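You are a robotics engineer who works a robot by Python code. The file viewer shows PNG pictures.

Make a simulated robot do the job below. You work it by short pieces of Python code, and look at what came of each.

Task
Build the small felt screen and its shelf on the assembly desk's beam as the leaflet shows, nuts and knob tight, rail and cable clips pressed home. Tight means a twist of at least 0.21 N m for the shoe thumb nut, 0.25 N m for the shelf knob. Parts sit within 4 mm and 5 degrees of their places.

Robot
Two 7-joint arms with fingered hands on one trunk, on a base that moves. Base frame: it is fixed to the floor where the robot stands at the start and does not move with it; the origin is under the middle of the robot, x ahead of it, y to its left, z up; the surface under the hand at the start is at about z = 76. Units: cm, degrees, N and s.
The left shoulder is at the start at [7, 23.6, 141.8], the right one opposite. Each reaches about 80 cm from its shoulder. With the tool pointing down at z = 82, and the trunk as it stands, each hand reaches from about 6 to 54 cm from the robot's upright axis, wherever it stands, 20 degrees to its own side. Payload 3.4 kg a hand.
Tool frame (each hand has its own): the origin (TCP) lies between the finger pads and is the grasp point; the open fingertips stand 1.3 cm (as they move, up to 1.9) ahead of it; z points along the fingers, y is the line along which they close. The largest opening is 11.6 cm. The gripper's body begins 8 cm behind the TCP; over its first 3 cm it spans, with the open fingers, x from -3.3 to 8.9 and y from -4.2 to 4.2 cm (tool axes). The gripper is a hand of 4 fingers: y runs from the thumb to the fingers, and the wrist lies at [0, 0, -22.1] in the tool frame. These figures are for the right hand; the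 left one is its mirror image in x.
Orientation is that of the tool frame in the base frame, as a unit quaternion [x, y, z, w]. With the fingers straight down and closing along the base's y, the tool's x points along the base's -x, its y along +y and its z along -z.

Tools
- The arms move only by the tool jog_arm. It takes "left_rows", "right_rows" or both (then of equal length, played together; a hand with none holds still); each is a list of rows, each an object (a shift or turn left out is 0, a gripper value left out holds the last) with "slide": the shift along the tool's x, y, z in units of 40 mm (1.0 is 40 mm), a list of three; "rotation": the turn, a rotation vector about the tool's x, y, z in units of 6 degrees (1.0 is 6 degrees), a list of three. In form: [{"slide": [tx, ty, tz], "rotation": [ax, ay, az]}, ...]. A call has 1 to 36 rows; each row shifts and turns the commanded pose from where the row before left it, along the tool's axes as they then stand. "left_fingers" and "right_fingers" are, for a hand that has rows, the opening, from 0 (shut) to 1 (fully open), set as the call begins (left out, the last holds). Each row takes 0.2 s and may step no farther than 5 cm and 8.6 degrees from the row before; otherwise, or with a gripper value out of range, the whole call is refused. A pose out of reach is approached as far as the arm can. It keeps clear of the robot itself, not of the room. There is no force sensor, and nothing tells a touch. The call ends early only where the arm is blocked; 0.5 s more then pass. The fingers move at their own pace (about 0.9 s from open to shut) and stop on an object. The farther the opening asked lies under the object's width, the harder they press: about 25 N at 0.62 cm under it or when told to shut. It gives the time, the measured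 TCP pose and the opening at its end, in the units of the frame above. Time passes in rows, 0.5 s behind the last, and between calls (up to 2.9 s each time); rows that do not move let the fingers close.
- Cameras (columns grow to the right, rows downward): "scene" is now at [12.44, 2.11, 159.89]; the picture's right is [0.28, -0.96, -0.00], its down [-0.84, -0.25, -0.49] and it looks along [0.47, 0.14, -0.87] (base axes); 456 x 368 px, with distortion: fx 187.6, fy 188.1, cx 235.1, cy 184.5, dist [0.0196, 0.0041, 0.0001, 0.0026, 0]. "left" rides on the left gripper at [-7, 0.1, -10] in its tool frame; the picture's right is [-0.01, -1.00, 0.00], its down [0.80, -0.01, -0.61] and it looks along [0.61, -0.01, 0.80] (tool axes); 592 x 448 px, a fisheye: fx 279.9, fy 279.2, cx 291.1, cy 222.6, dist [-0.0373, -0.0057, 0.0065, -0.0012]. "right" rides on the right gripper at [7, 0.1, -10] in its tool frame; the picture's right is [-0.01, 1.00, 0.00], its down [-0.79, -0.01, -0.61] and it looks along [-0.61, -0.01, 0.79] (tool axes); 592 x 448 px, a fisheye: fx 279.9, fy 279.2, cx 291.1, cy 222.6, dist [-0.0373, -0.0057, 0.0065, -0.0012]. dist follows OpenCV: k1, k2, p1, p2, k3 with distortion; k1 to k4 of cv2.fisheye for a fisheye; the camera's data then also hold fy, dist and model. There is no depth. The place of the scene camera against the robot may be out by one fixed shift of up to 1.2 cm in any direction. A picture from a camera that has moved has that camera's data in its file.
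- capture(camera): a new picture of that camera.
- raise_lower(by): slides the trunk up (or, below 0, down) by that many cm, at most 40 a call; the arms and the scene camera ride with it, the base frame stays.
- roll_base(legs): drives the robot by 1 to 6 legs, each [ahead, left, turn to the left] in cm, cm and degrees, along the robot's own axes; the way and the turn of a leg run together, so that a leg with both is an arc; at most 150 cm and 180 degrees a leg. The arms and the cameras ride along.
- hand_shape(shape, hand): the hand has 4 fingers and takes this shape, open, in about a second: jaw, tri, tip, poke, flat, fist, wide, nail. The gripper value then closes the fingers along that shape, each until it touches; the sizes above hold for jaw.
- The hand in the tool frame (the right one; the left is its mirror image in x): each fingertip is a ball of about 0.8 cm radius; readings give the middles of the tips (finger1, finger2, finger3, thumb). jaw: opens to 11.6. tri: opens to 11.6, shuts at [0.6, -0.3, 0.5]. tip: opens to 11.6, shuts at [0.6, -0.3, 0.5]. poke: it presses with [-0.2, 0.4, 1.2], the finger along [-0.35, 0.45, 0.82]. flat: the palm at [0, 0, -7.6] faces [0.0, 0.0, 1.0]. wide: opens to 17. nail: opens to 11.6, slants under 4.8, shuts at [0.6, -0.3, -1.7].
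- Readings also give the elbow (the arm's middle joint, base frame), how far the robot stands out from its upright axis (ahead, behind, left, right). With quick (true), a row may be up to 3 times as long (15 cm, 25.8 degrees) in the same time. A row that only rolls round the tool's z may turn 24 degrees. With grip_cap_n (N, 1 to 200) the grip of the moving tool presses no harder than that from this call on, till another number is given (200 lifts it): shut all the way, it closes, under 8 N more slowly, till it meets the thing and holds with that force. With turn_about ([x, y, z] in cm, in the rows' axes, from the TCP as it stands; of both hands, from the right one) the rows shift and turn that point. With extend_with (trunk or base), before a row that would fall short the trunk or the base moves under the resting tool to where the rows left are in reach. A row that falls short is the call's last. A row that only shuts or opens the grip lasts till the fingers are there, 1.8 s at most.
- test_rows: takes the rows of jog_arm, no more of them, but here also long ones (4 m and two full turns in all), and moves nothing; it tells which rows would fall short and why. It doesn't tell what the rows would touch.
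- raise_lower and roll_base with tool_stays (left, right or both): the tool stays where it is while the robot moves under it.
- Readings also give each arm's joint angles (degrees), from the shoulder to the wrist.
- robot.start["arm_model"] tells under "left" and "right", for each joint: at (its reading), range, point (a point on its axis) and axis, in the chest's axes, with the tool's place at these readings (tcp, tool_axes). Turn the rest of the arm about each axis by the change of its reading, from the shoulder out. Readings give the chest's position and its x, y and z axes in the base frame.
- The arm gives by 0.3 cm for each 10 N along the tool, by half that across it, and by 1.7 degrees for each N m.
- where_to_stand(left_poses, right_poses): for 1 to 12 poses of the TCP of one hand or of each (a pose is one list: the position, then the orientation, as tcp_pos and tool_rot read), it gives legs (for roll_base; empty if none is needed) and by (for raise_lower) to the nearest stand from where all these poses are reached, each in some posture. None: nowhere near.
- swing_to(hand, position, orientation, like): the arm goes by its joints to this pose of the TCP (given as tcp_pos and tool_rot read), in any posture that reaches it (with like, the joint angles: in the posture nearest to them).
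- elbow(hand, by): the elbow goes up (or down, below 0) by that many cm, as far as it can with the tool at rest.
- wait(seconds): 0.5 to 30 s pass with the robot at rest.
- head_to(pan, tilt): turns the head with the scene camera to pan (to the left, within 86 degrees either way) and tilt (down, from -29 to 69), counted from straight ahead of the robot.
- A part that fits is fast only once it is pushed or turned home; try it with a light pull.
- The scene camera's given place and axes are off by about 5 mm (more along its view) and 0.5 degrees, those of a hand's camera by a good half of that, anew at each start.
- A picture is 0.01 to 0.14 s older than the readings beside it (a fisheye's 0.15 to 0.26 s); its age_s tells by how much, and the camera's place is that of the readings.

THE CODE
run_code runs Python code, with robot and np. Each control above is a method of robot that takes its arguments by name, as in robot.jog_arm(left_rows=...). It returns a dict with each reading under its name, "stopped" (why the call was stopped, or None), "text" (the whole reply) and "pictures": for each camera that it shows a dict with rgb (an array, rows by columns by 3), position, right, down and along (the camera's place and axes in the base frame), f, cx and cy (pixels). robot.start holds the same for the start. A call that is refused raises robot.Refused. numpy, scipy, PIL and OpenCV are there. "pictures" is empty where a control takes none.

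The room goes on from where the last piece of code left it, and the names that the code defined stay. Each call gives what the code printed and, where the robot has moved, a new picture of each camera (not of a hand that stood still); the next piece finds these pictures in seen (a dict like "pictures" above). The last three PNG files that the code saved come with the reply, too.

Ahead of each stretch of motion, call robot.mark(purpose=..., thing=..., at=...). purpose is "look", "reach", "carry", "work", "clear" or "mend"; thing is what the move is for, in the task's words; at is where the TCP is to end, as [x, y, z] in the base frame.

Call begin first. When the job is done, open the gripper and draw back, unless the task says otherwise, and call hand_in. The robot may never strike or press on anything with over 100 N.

Request:
begin()

```text
The code runs in /workdir/runs/start0.
time_s: 0.0
left_tcp_pos: [47.3, 19.47, 111.3]
left_tool_rot: [-0.001, 1.0, 0.0, 0.0]
left_width: 11.57
left_shape: jaw
left_fingertips: [[-1.89, 6.68, 0.57], [1.93, 6.59, 0.48], [1.97, -6.65, 0.45], [-1.96, -6.61, 0.45]]
left_joint angles: [65.5, 46.9, -74.3, 101.2, -106.7, 90.6, -38.0]
left_elbow: [26.42, 41.54, 133.9]
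right_tcp_pos: [38.42, -22.75, 106.44]
right_tool_rot: [0.0, 1.0, -0.001, -0.001]
right_width: 11.62
right_shape: jaw
right_fingertips: [[1.92, 6.6, 0.52], [-1.93, 6.59, 0.46], [-1.9, -6.62, 0.48], [1.86, -6.61, 0.53]]
right_joint angles: [7.4, 29.0, -17.1, 120.3, 33.3, -115.0, -59.0]
right_elbow: [12.95, -36.02, 118.05]
trunk travel left (down, up): [-92.5, 1.5]
robot x, y, heading: [0.23, 0.15, 0.1]
stands out: [56.9, 26.3, 48.8, 43.2]
chest position: [0.34, 0.05, 141.82]
chest axes: [[1.0, 0.0, -0.0024], [0.0, 1.0, -0.0001], [0.0024, 0.0001, 1.0]]
head pan, tilt: [16.5, 60.5]
at 0 s; pictures: scene, right, left
```

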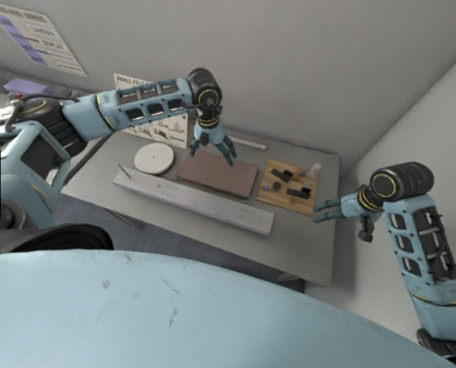

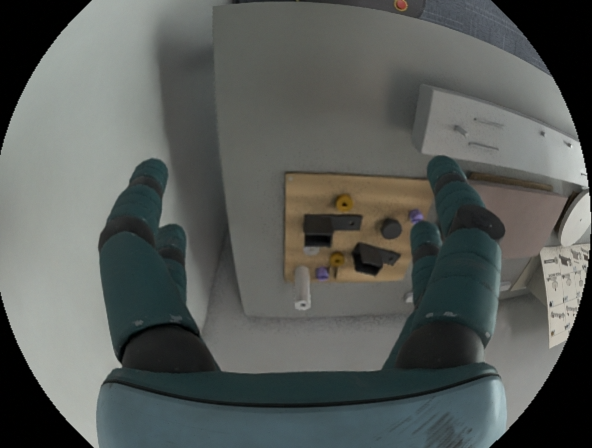

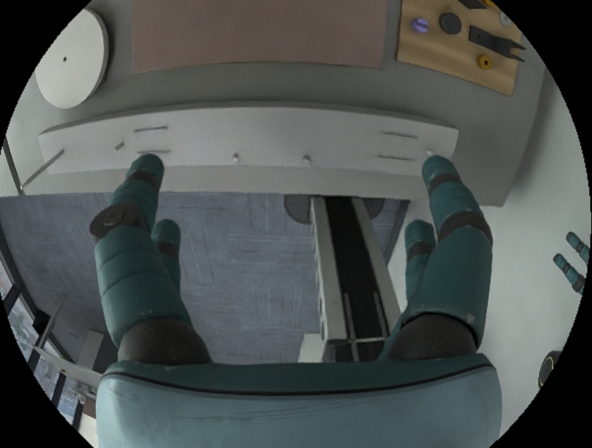

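```python
import cv2, json
from PIL import Image
print(robot.start.keys())
for k,p in robot.start['pictures'].items():
    print(k,{a:(b if a!='rgb' else b.shape) for a,b in p.items()})
print(robot.start['arm_model'])
def save(p,name,s=3,box=None):
    im=p['rgb'] if isinstance(p,dict) else p
    if box is not None:
        im=im[box[1]:box[3],box[0]:box[2]]
    im=cv2.resize(im,None,fx=s,fy=s,interpolation=cv2.INTER_CUBIC)
    Image.fromarray(im).save(name)
P=robot.start['pictures']
save(P['scene'],'a.png',5,(90,50,350,260))
save(P['right'],'b.png',4,(260,60,592,360))
save(P['left'],'c.png',2.5,(0,0,592,260))
```

```text
dict_keys(['stopped', 'text', 'time_s', 'left_tcp_pos', 'left_tool_rot', 'left_width', 'left_shape', 'left_fingertips', 'left_joint angles', 'left_elbow', 'right_tcp_pos', 'right_tool_rot', 'right_width', 'right_shape', 'right_fingertips', 'right_joint angles', 'right_elbow', 'trunk travel left (down, up)', 'robot x, y, heading', 'stands out', 'chest position', 'chest axes', 'head pan, tilt', 'pictures', 'arm_model'])
scene {'position': array([ 12.44,   2.11, 159.89]), 'right': array([ 2.842e-01, -9.588e-01, -6.000e-04]), 'down': array([-0.836 , -0.2475, -0.4897]), 'along': array([ 0.4694,  0.1397, -0.8719]), 'f': 187.6, 'cx': 235.1, 'cy': 184.5, 'fy': 188.1, 'dist': array([0.0196, 0.0041, 0.0001, 0.0026, 0.    ]), 'model': 'radial', 'age_s': 0.031, 'rgb': (368, 456, 3)}
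right {'position': array([ 31.54, -22.64, 116.49]), 'right': array([ 0.0093,  1.    , -0.0015]), 'down': array([ 0.7958, -0.0066,  0.6055]), 'along': array([ 0.6055, -0.0068, -0.7959]), 'f': 279.9, 'cx': 291.1, 'cy': 222.6, 'fy': 279.2, 'dist': array([-0.0373, -0.0057,  0.0065, -0.0012]), 'model': 'fisheye', 'age_s': 0.175, 'rgb': (448, 592, 3)}
left {'position': array([ 54.22,  19.77, 121.27]), 'right': array([ 8.4e-03, -1.0e+00, -4.0e-04]), 'down': array([-0.7949, -0.007 ,  0.6067]), 'along': array([-0.6067, -0.0049, -0.7949]), 'f': 279.9, 'cx': 291.1, 'cy': 222.6, 'fy': 279.2, 'dist': array([-0.0373, -0.0057,  0.0065, -0.0012]), 'model': 'fisheye', 'age_s': 0.179, 'rgb': (448, 592, 3)}
{'left': {'at': [65.53, 46.86, -74.26, 101.24, -106.69, 90.64, -38.01], 'range': [[-66.0, 170.0], [-23.0, 147.0], [-147.0, 147.0], [2.0, 144.0], [-164.0, 164.0], [-115.0, 115.0], [-172.0, 172.0]], 'point': [[6.66, 16.91, 0.03], [6.66, 23.6, 0.03], [11.77, 29.58, -2.28], [25.86, 41.67, -7.8], [34.01, 35.7, -8.48], [46.72, 19.45, -8.21], [46.74, 19.45, -13.71]], 'axis': [[0.0, -1.0, -0.0001], [0.412, -0.0001, 0.9112], [-0.623, -0.7297, 0.2816], [-0.2162, -0.1854, -0.9586], [-0.6159, 0.7877, -0.0134], [0.7877, 0.616, 0.0028], [-0.0035, 0.0, 1.0]], 'slides': [False, False, False, False, False, False, False], 'tcp': [46.8, 19.45, -30.35], 'tool_axes': [[-1.0, -0.0002, -0.0035], [-0.0002, 1.0, 0.0], [0.0035, 0.0, -1.0]]}, 'right': {'at': [7.43, 28.98, -17.13, 120.34, 33.26, -114.97, -58.96], 'range': [[-66.0, 170.0], [-23.0, 147.0], [-147.0, 147.0], [2.0, 144.0], [-164.0, 164.0], [-115.0, 115.0], [-172.0, 172.0]], 'point': [[6.66, -16.93, 0.02], [6.66, -23.62, 0.02], [7.61, -27.6, -7.09], [12.58, -36.13, -23.74], [21.8, -32.42, -21.78], [37.81, -22.78, -13.02], [37.82, -22.78, -18.52]], 'axis':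 [[0.0, -1.0, -0.0001], [-0.9913, 0.0, -0.1316], [0.1152, -0.4845, -0.8672], [0.2309, -0.836, 0.4977], [0.7757, 0.467, 0.4246], [0.5152, -0.857, 0.0014], [0.003, 0.0001, -1.0]], 'slides': [False, False, False, False, False, False, False], 'tcp': [37.87, -22.78, -35.16], 'tool_axes': [[-1.0, 0.0005, -0.003], [0.0005, 1.0, 0.0001], [0.003, 0.0001, -1.0]]}}
at 0 s; pictures: a.png, b.png, c.png
```

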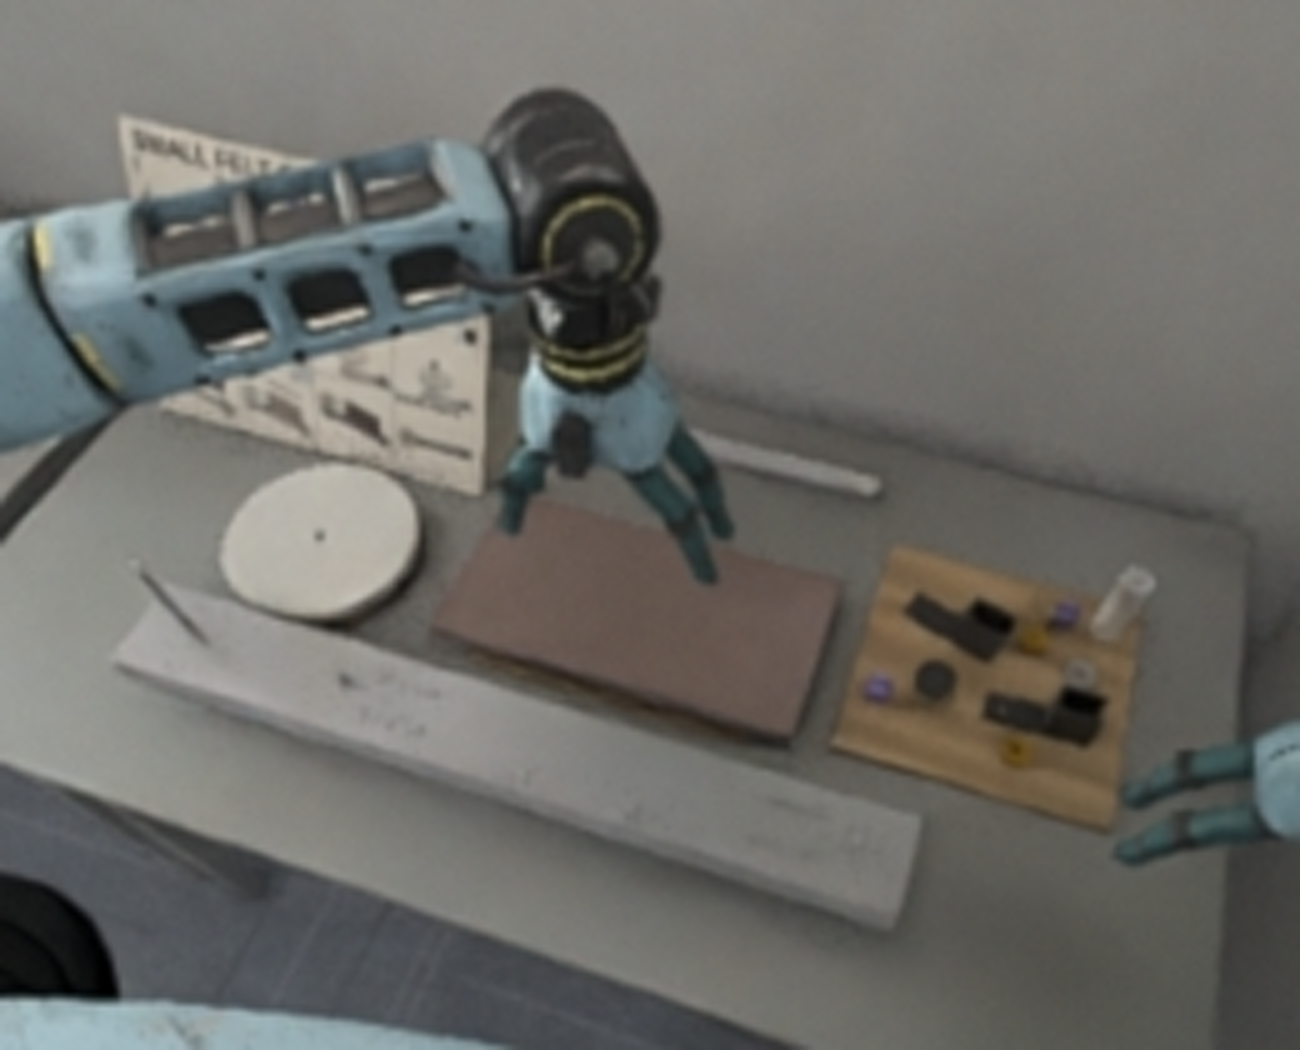

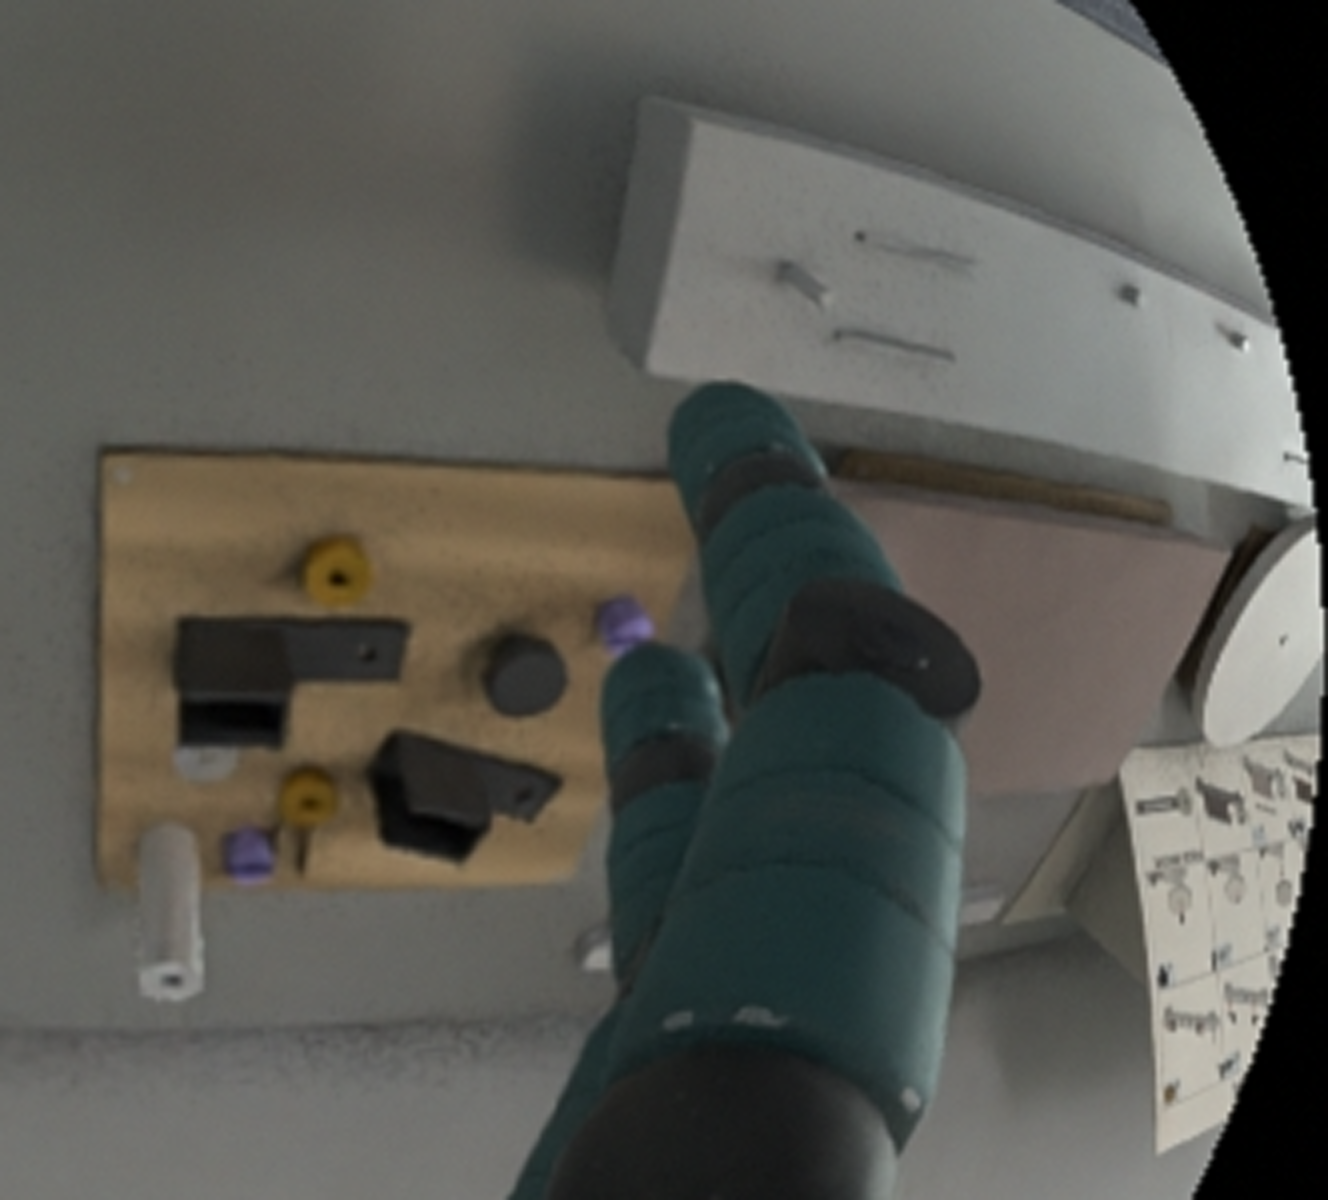

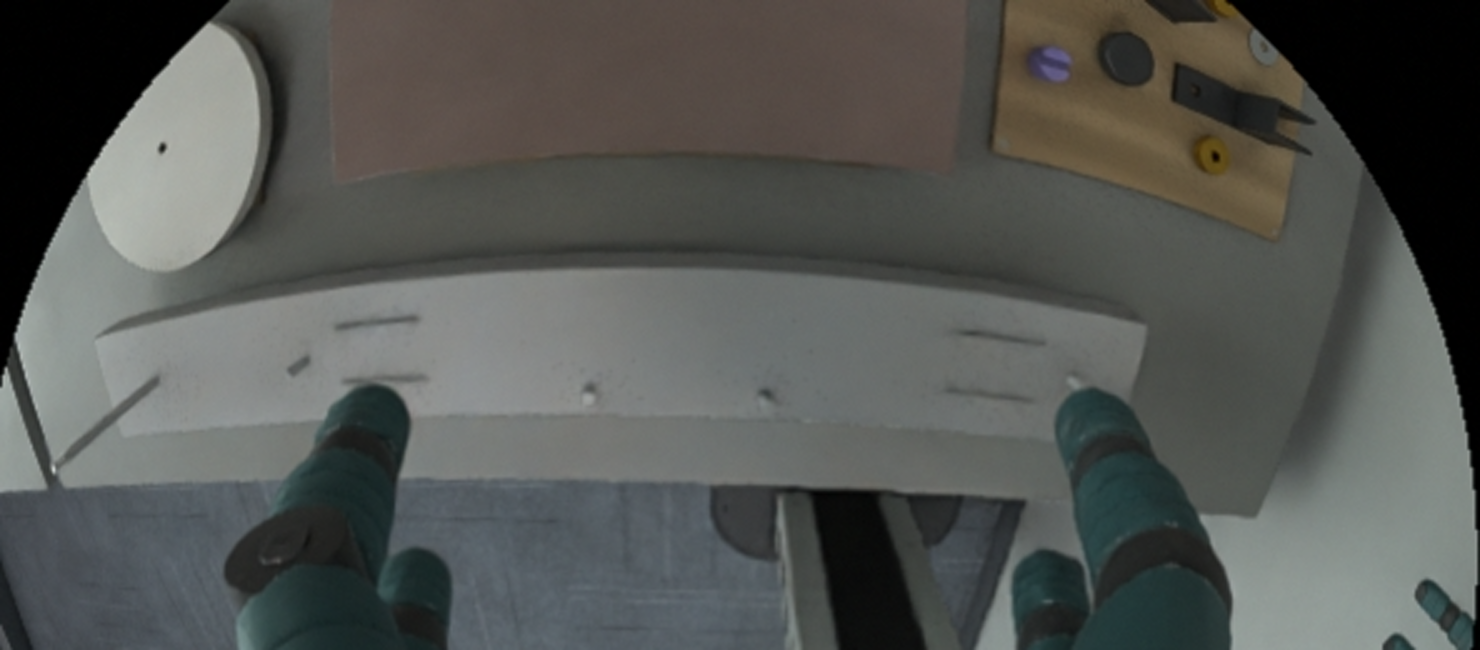

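```python
from scipy.spatial.transform import Rotation as Rot, Slerp
np.set_printoptions(precision=2,suppress=True,linewidth=150)
def camR(p): return np.stack([p['right'],p['down'],p['along']],1)
def camK(p): return np.array([[p['f'],0,p['cx']],[0,p.get('fy',p['f']),p['cy']],[0,0,1.]])
def ray(p,uv):
    uv=np.array(uv,float).reshape(-1,1,2)
    if p['model']=='fisheye':
        u=(uv[:,0,0]-p['cx'])/p['f']; v=(uv[:,0,1]-p['cy'])/p['fy']
        td=np.hypot(u,v); t=td.copy(); k=p['dist']
        for i in range(20):
            f=t*(1+k[0]*t**2+k[1]*t**4+k[2]*t**6+k[3]*t**8)-td
            df=1+3*k[0]*t**2+5*k[1]*t**4+7*k[2]*t**6+9*k[3]*t**8
            t-=f/df
        s=np.sin(t)/np.maximum(td,1e-9)
        d=np.stack([u*s,v*s,np.cos(t)],1)
    else:
        n=cv2.undistortPoints(uv,camK(p),np.array(p['dist'])).reshape(-1,2)
        d=np.c_[n,np.ones(len(n))]; d/=np.linalg.norm(d,axis=1)[:,None]
    d=d@camR(p).T
    return d[0] if len(d)==1 else d
def proj(p,X):
    X=np.array(X,float).reshape(-1,3)
    c=(X-p['position'])@camR(p)
    k=p['dist']
    if p['model']=='fisheye':
        r=np.hypot(c[:,0],c[:,1]); t=np.arctan2(r,c[:,2])
        td=t*(1+k[0]*t**2+k[1]*t**4+k[2]*t**6+k[3]*t**8)
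        s=td/np.maximum(r,1e-9)
        uv=np.stack([c[:,0]*s*p['f']+p['cx'],c[:,1]*s*p['fy']+p['cy']],1)
    else:
        x=c[:,0]/c[:,2];y=c[:,1]/c[:,2];r2=x*x+y*y
        g=1+k[0]*r2+k[1]*r2**2+k[4]*r2**3
        xd=x*g+2*k[2]*x*y+k[3]*(r2+2*x*x); yd=y*g+k[2]*(r2+2*y*y)+2*k[3]*x*y
        uv=np.stack([xd*p['f']+p['cx'],yd*p['fy']+p['cy']],1)
    return uv[0] if len(uv)==1 else uv
def onz(p,uv,z):
    d=np.atleast_2d(ray(p,uv)); t=(z-p['position'][2])/d[:,2]
    X=p['position']+d*t[:,None]
    return X[0] if len(X)==1 else X
def tri(*obs):
    A=np.zeros((3,3));b=np.zeros(3)
    for p,uv in obs:
        d=ray(p,uv);M=np.eye(3)-np.outer(d,d);A+=M;b+=M@p['position']
    X=np.linalg.solve(A,b)
    return X,[np.round(proj(p,X)-np.array(uv),1).tolist() for p,uv in obs]
def ortho(p,z,x0,x1,y0,y1,res=10,name=None,grid=5):
    # top view: picture up = +x, right = -y ; res px per cm
    xs=np.arange(x1,x0,-1/res); ys=np.arange(y1,y0,-1/res)
    Y,X=np.meshgrid(ys,xs)
    uv=proj(p,np.stack([X.ravel(),Y.ravel(),np.full(X.size,z)],1)).reshape(X.shape+(2,)).astype(np.float32)
    im=cv2.remap(p['rgb'],uv[...,0],uv[...,1],cv2.INTER_CUBIC)
    if grid:
        for x in np.arange(np.ceil(x0/grid)*grid,x1,grid):
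            r=int(round((x1-x)*res)); cv2.line(im,(0,r),(12,r),(255,255,0),1); cv2.putText(im,'%g'%x,(14,r+4),0,0.45,(255,255,0),1)
            for y in np.arange(np.ceil(y0/grid)*grid,y1,grid):
                c=int(round((y1-y)*res)); cv2.circle(im,(c,r),1,(255,0,0),-1)
        for y in np.arange(np.ceil(y0/grid)*grid,y1,grid):
            c=int(round((y1-y)*res)); cv2.line(im,(c,0),(c,12),(255,255,0),1); cv2.putText(im,'%g'%y,(c-8,26),0,0.45,(255,255,0),1)
    if name: Image.fromarray(im).save(name)
    return im
S0,R0,L0=P['scene'],P['right'],P['left']
def sc(u,v): return ((u+.5)/5-.5+90,(v+.5)/5-.5+50)
def rc(u,v): return ((u+.5)/4-.5+260,(v+.5)/4-.5+60)
def lc(u,v): return ((u+.5)/2.5-.5,(v+.5)/2.5-.5)
print('nut1',tri((S0,sc(1015,752)),(R0,rc(338,575)),(L0,lc(1214,156))))
print('clip1',tri((S0,sc(878,688)),(R0,rc(625,622)),(L0,lc(1050,64))))
print('knob',tri((S0,sc(935,680)),(R0,rc(527,678)),(L0,lc(1128,57))))
print('tray corner',tri((S0,sc(1112,828)),(R0,rc(104,455)),(L0,lc(1278,240))))
print('beam corner',tri((S0,sc(920,818)),(R0,rc(648,372)),(L0,lc(1146,324))))
print('shelf',tri((S0,sc(320,536)),(R0,rc(1283,638)),(L0,lc(162,148))))
print('rod top',tri((S0,sc(135,565)),(L0,lc(54,468))))
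print('rod bot',tri((S0,sc(207,641)),(L0,lc(158,380))))
print('leaflet BR',tri((S0,sc(482,492)),(R0,rc(1122,760))))
print('panel',tri((S0,sc(432,625)),(R0,rc(1232,548)),(L0,lc(335,183))))
print('tube top',tri((S0,sc(1137,578)),(R0,rc(172,980))))
ortho(S0,76,15,90,-35,75,10,'a.png')
ortho(L0,79,25,65,-25,70,14,'b.png')
ortho(R0,77,30,80,-30,30,20,'c.png')
```

```text
nut1 (array([ 56.78, -13.93,  77.86]), [[1.1, -0.7], [0.9, -0.9], [-1.9, 0.5]])
clip1 (array([59.74,  0.13, 77.61]), [[0.8, -0.2], [0.1, 0.7], [-2.4, 1.0]])
knob (array([61.63, -4.94, 79.03]), [[0.7, -0.7], [-0.0, -0.1], [-2.1, 1.2]])
tray corner (array([ 52.1 , -23.69,  76.41]), [[0.7, -0.3], [0.5, 0.1], [-1.2, 0.3]])
beam corner (array([44.39, -5.6 , 84.67]), [[0.6, -0.2], [-0.1, 0.8], [-1.8, 0.7]])
shelf (array([59.26, 61.35, 79.72]), [[0.1, 0.3], [-1.0, 0.9], [-1.5, 2.0]])
rod top (array([42.28, 61.61, 96.95]), [[0.1, 0.2], [-0.5, -0.0]])
rod bot (array([42.35, 61.59, 84.8 ]), [[0.3, 0.4], [-1.0, 0.0]])
leaflet BR (array([71.23, 48.44, 77.93]), [[-0.1, -0.0], [-0.1, -0.1]])
panel (array([52.17, 44.94, 80.12]), [[-0.1, 0.4], [-1.0, 1.5], [-1.1, 2.0]])
tube top (array([ 74.01, -20.77,  85.55]), [[0.5, -0.4], [0.9, -1.2]])
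at 0 s; pictures: a.png, b.png, c.png
```

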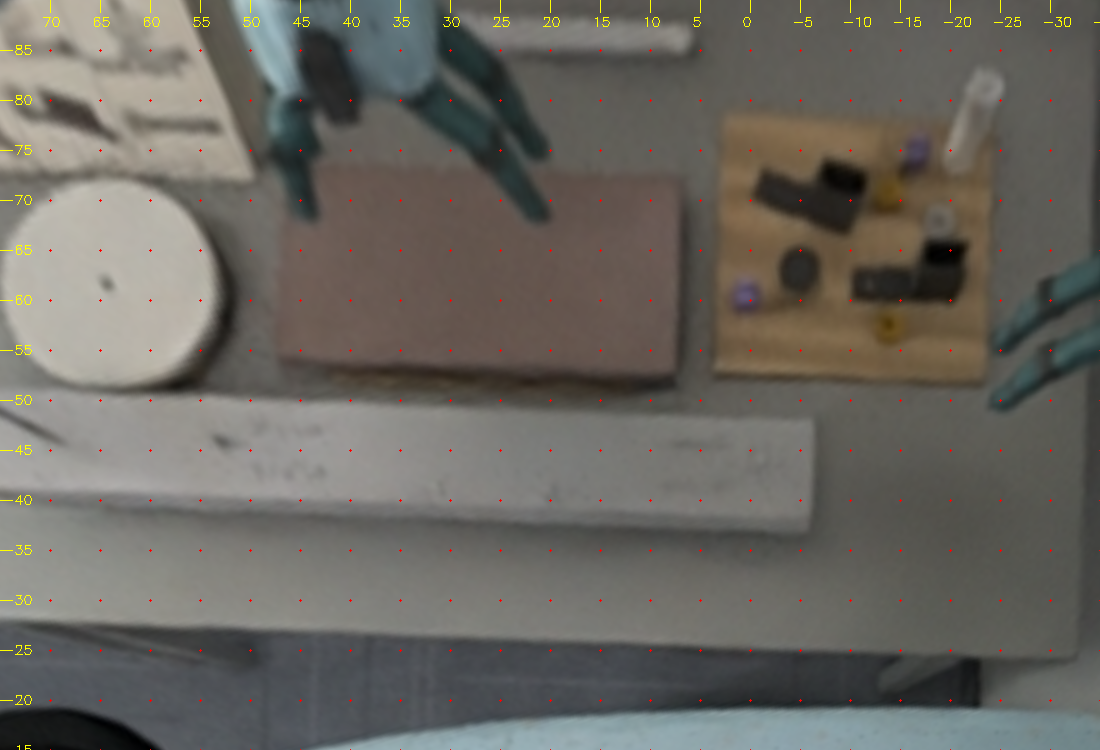

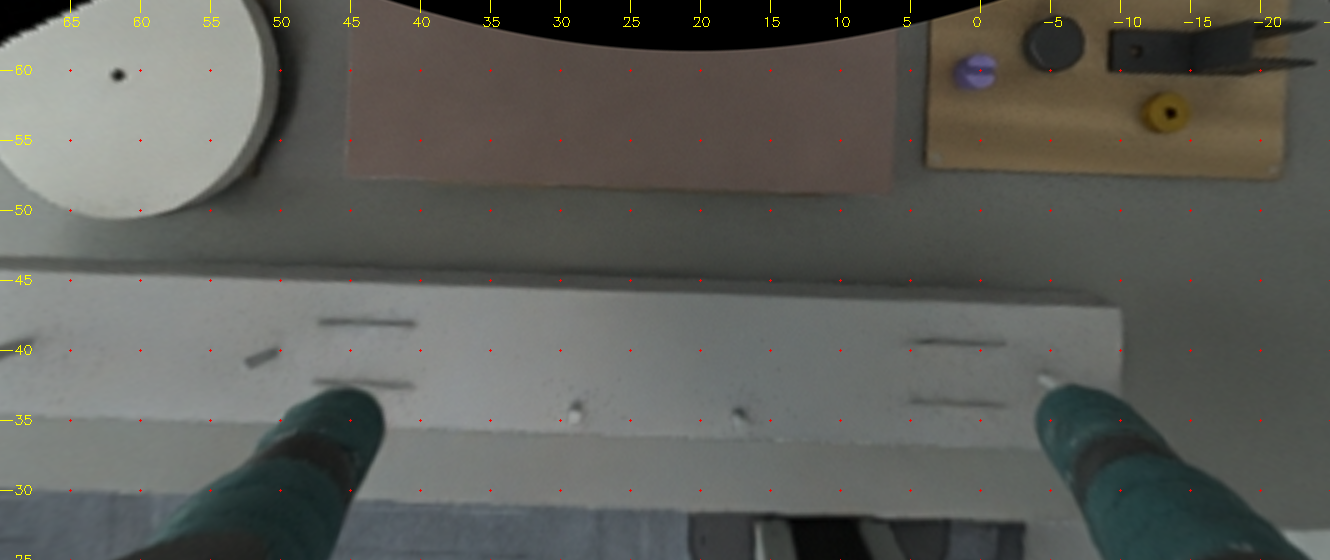

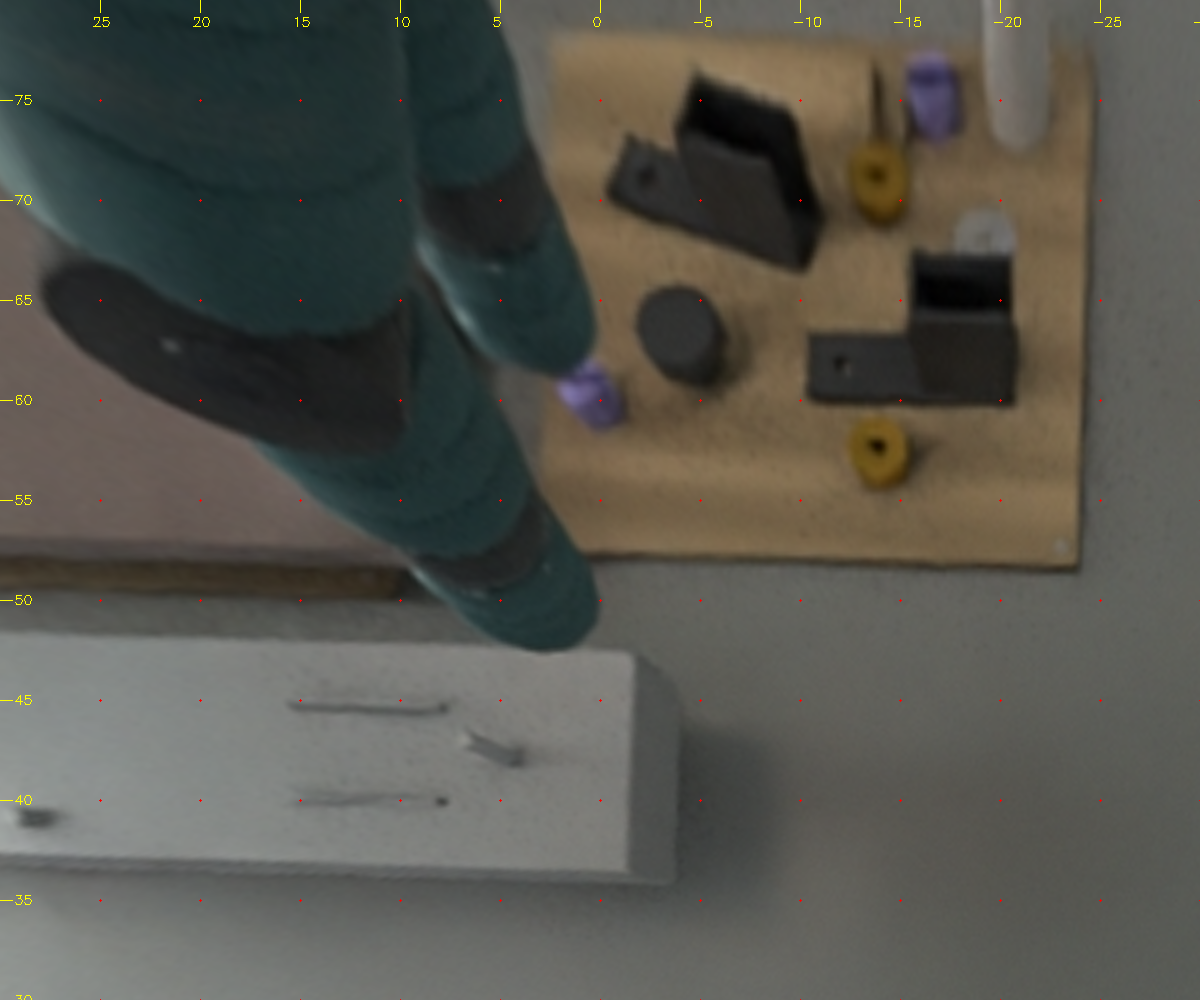

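```python
print('icon',tri((S0,sc(470,336)),(R0,rc(1163,975))))
def onplane(p,uv,P0,n):
    d=ray(p,uv); t=((np.array(P0)-p['position'])@n)/(d@n); return p['position']+d*t
A=np.array([71.23,48.44,77.93]); B=tri((S0,sc(470,336)),(R0,rc(1163,975)))[0]
n=np.cross([0.03,1,0],B-A); n/=np.linalg.norm(n); print(n)
print('TL',onplane(S0,sc(122,117),A,n),'BL',onplane(S0,sc(163,413),A,n),'TR',onplane(R0,rc(1158,1152),A,n))
ST={'last':robot.start}
def upd(r):
    if 'left_tcp_pos' in r: ST['last']=r
    return r
def pose(h,r=None):
    r=r or ST['last']; return np.array(r[h+'_tcp_pos'],float),Rot.from_quat(r[h+'_tool_rot'])
def mkR(z,y):
    z=np.array(z,float);z/=np.linalg.norm(z);y=np.array(y,float);y-=z*(y@z);y/=np.linalg.norm(y)
    return Rot.from_matrix(np.stack([np.cross(y,z),y,z],1))
def poses2rows(p0,R0_,poses):
    rows=[];p,R=p0,R0_
    for q,Q in poses:
        rows.append({'slide':(R.inv().apply(np.array(q)-p)/4).tolist(),'rotation':(np.degrees((R.inv()*Q).as_rotvec())/6).tolist()})
        p,R=np.array(q,float),Q
    return rows
def interp(p0,R0_,wps,step=4.0,ang=8.0):
    out=[];p,R=np.array(p0,float),R0_
    for w in wps:
        q,Q=np.array(w[0],float),(w[1] if w[1] is not None else R)
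        s=w[2] if len(w)>2 else step
        rv=(R.inv()*Q).as_rotvec()
        n=max(1,int(np.ceil(max(np.linalg.norm(q-p)/s,np.degrees(np.linalg.norm(rv))/ang)-1e-6)))
        for i in range(1,n+1): out.append((p+(q-p)*i/n,R*Rot.from_rotvec(rv*i/n)))
        p,R=q,Q
    return out
def show(r,hands=('left','right')):
    print('t',r.get('time_s'),'stopped',r.get('stopped'))
    for h in hands:
        print(h,r[h+'_tcp_pos'],r[h+'_tool_rot'],'w',r[h+'_width'],'q',r[h+'_joint angles'],'elbow',r[h+'_elbow'])
    print('base',r['robot x, y, heading'],'chest',r['chest position'])
p,R=pose('left')
for tgt,Q in [([52,62,108],mkR([1,0.15,0],[0,1,0])),([52,66,107],mkR([1,0.1,-0.1],[0,1,0]))]:
    rows=poses2rows(p,R,interp(p,R,[(tgt,Q)]))
    print(len(rows),robot.test_rows(left_rows=rows)['text'])
```

```text
icon (array([79.9 , 50.22, 91.81]), [[-0.2, 0.2], [-0.3, 0.5]])
[ 0.85 -0.03 -0.53]
TL [ 88.01  89.37 102.97] BL [72.01 90.05 77.17] TR [ 86.63  48.94 102.7 ]
12 every row is in reach
left fingertips at the last pose, as now bent (base frame): [[51.5, 68.6, 109.9], [51.5, 68.6, 106.1], [53.4, 55.5, 106.1], [53.4, 55.5, 109.9]]
12 left hand would fall short: row 8, 9, 10, 11, 12 (row 8: joint 5 at its end (1 is at the shoulder); short by 3.7 cm and 7.0 degrees; another posture of the arm reaches the last pose; with extend_with the robot looks for a place from which the rows are in reach)
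left fingertips at the last pose, as now bent (base frame): [[52.1, 72.6, 108.9], [51.7, 72.6, 105.1], [53.0, 59.5, 105.0], [53.3, 59.5, 108.8]]
at 0 s; pictures: scene
```

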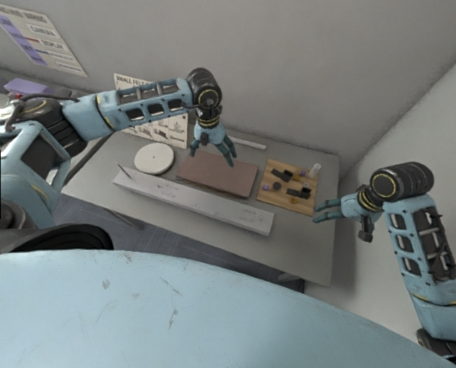

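```python
p,R=pose('left')
for tgt,Q in [([62,65,103],mkR([1,0.15,-0.25],[0,1,0])),([62,63,103],mkR([1,0.25,-0.3],[0,1,0])),([62,62,103],mkR([1,0.3,-0.35],[0,1,0]))]:
    rows=poses2rows(p,R,interp(p,R,[([60,45,110],Slerp([0,1],Rot.concatenate([R,Q]))(0.6)),(tgt,Q)]))
    print(len(rows),robot.test_rows(left_rows=rows)['text'])
    cam=dict(L0); cam['position']=np.array(tgt)+Q.apply([-7,.1,-10])
    for k,v in (('right',[-.01,-1,0]),('down',[.8,-.01,-.61]),('along',[.61,-.01,.8])): cam[k]=Q.apply(v)
    print(proj(cam,[[88,89.4,103],[86.6,48.9,102.7],[72,90,77.2],[71.2,48.4,77.9]]))
```

```text
14 left hand would fall short: row 14 (row 14: the arm is stretched; short by 3.1 cm and 4.0 degrees; the last pose is in reach with the trunk moved by -20.0 cm; with extend_with the robot looks for a place from which the rows are in reach)
left fingertips at the last pose, as now bent (base frame): [[62.0, 71.5, 104.9], [61.1, 71.5, 101.3], [62.9, 58.5, 100.8], [63.9, 58.5, 104.5]]
[[149.46  62.65]
 [450.35  76.68]
 [152.97 256.26]
 [419.62 290.74]]
13 left hand would fall short: row 13 (row 13: the arm is stretched; short by 0.5 cm and 1.0 degrees; the last pose is in reach with the trunk moved by -10.0 cm; with extend_with the robot looks for a place from which the rows are in reach)
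left fingertips at the last pose, as now bent (base frame): [[61.5, 69.5, 105.1], [60.4, 69.5, 101.5], [63.4, 56.6, 100.6], [64.5, 56.6, 104.2]]
[[158.08  53.49]
 [457.19  70.3 ]
 [159.18 239.18]
 [417.89 289.35]]
13 every row is in reach
left fingertips at the last pose, as now bent (base frame): [[61.4, 68.4, 105.3], [60.1, 68.4, 101.7], [63.5, 55.7, 100.5], [64.8, 55.7, 104.1]]
[[160.72  46.26]
 [460.17  62.56]
 [163.29 227.9 ]
 [417.34 283.62]]
at 0 s; pictures: scene
```

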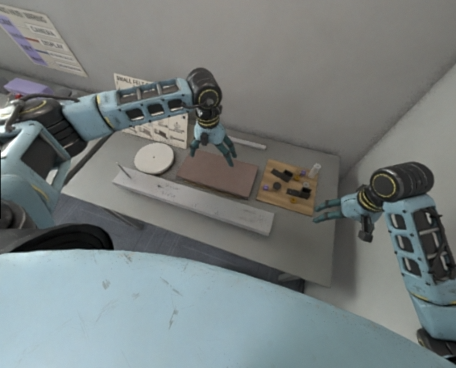

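```python
CMD={}
def run(left=None,right=None,lf=None,rf=None,**kw):
    # left/right: lists of absolute poses (one per row)
    a={}
    n=max(len(left or []),len(right or []))
    for h,ps,f in (('left',left,lf),('right',right,rf)):
        if ps:
            ps=list(ps)+[ps[-1]]*(n-len(ps))
            p0,R_=CMD.get(h) or pose(h)
            a[h+'_rows']=poses2rows(p0,R_,ps)
            if f is not None: a[h+'_fingers']=f
    r=upd(robot.jog_arm(**a,**kw))
    for h,ps in (('left',left),('right',right)):
        if ps:
            CMD[h]=(np.array(ps[-1][0],float),ps[-1][1])
            p,R=pose(h); e=p-CMD[h][0]; er=np.degrees((R*CMD[h][1].inv()).as_rotvec())
            print(h,'at',p,'err',e,'roterr',er,'w',r[h+'_width'],'q',r[h+'_joint angles'])
    if r['stopped']: print('STOPPED',r['stopped'])
    return r
def cur(h): return CMD.get(h) or pose(h)
def path(h,wps,step=4.0,ang=8.0):
    p,R=cur(h); return interp(p,R,wps,step,ang)
def test(h,ps):
    p,R=cur(h); t=robot.test_rows(**{h+'_rows':poses2rows(p,R,ps)})['text']; print(len(ps),t.split('\n')[0]); return t
p,R=pose('left')
Q=mkR([1,0.3,-0.35],[0,1,0])
robot.mark(purpose='look',thing='leaflet',at=[62,62,103])
r=run(left=path('left',[([60,45,110],Slerp([0,1],Rot.concatenate([R,Q]))(0.6)),([62,62,103],Q)]))
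print(r['text'])
c=robot.capture(camera='left'); L1=c['pictures']['left']
save(L1,'a.png',4,(130,20,490,310))
```

```text
left at [ 61.98  61.99 102.9 ] err [-0.02 -0.01 -0.1 ] roterr [-0.05 -0.05 -0.55] w 11.57 q [30.7, 45.1, -33.3, 31.4, -165.0, -14.0, -51.3]
time_s: 3.4
left_tcp_pos: [61.98, 61.99, 102.9]
left_tool_rot: [-0.076, 0.808, 0.109, 0.574]
left_width: 11.57
left_shape: jaw
left_fingertips: [[-1.89, 6.68, 0.57], [1.93, 6.59, 0.48], [1.97, -6.65, 0.45], [-1.96, -6.61, 0.45]]
left_joint angles: [30.7, 45.1, -33.3, 31.4, -165.0, -14.0, -51.3]
left_elbow: [19.44, 41.75, 125.62]
right_tcp_pos: [38.47, -22.71, 106.4]
right_tool_rot: [0.0, 1.0, -0.001, -0.001]
right_width: 11.62
right_shape: jaw
right_fingertips: [[1.92, 6.6, 0.52], [-1.93, 6.59, 0.46], [-1.9, -6.62, 0.48], [1.86, -6.61, 0.53]]
right_joint angles: [7.5, 29.0, -17.1, 120.3, 33.3, -115.0, -59.0]
right_elbow: [12.85, -35.89, 118.3]
left joints allow a turn about the tool's z of: [120.0, -240.0]
trunk travel left (down, up): [-92.5, 1.5]
robot x, y, heading: [0.23, 0.15, 0.1]
stands out: [65.8, 26.3, 69.7, 43.1]
chest position: [0.37, 0.14, 141.73]
chest axes: [[1.0, 0.0001, -0.0025], [-0.0001, 1.0, -0.0006], [0.0025, 0.0006, 1.0]]
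head pan, tilt: [16.5, 60.5]
at 3 s; pictures: scene, left, a.png
```

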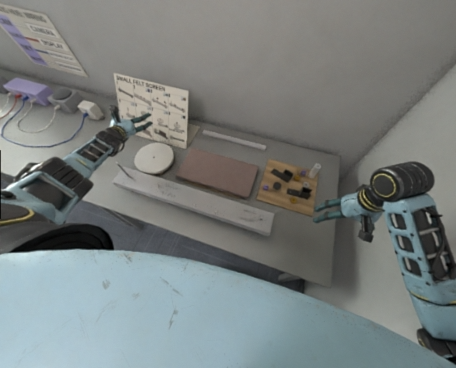

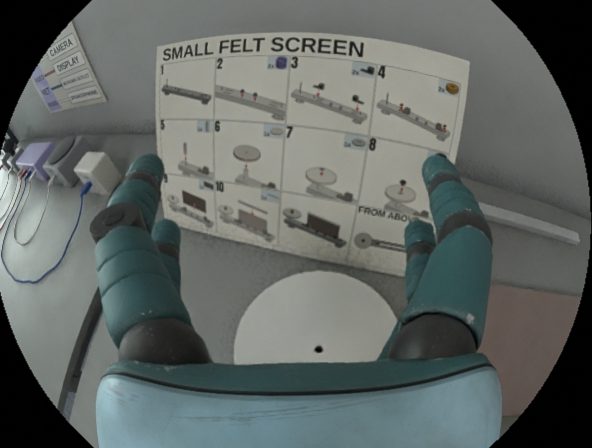

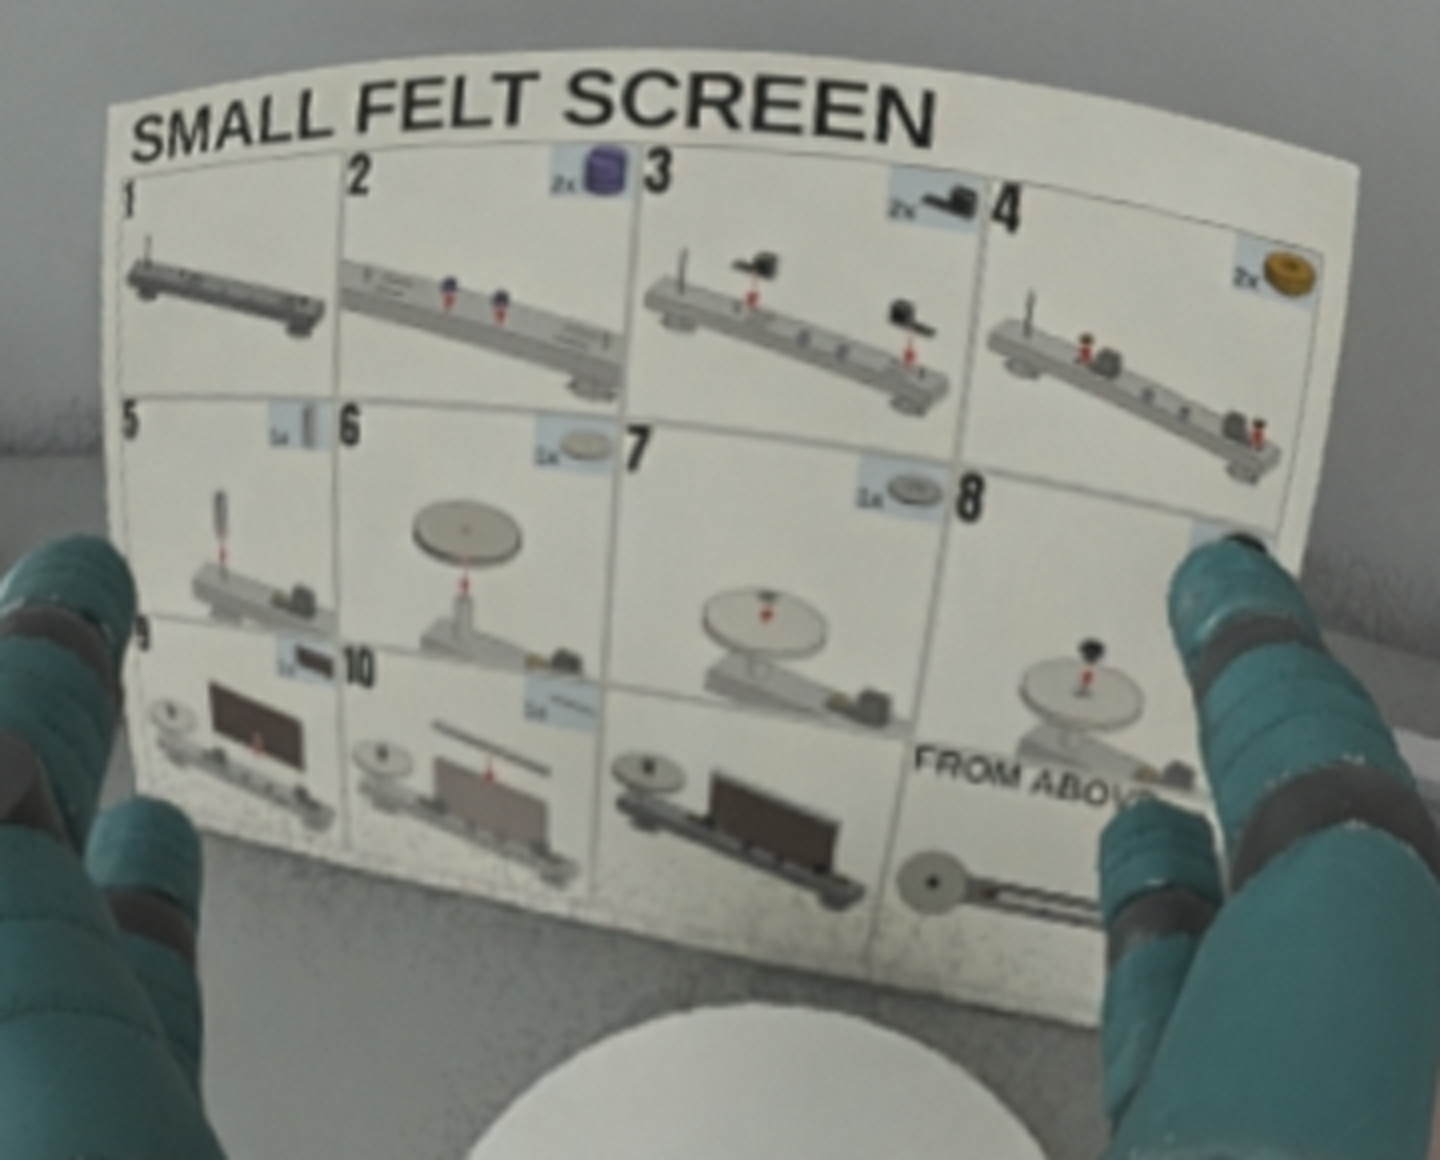

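```python
def cap(cam,n=1):
    ps=[robot.capture(camera=cam)['pictures'][cam] for i in range(n)]
    p=dict(ps[-1]); p['rgb']=np.mean([q['rgb'].astype(float) for q in ps],0).round().astype(np.uint8); return p
L1=cap('left',6); S1=cap('scene',6); R1=cap('right',6)
save(L1,'a.png',8,(205,50,385,135))
save(L1,'b.png',8,(280,170,440,280))
save(L1,'c.png',8,(150,115,330,250))
print(robot.capture(camera='scene')['text'])
```

```text
taken
at 3 s; pictures: a.png, b.png, c.png
```

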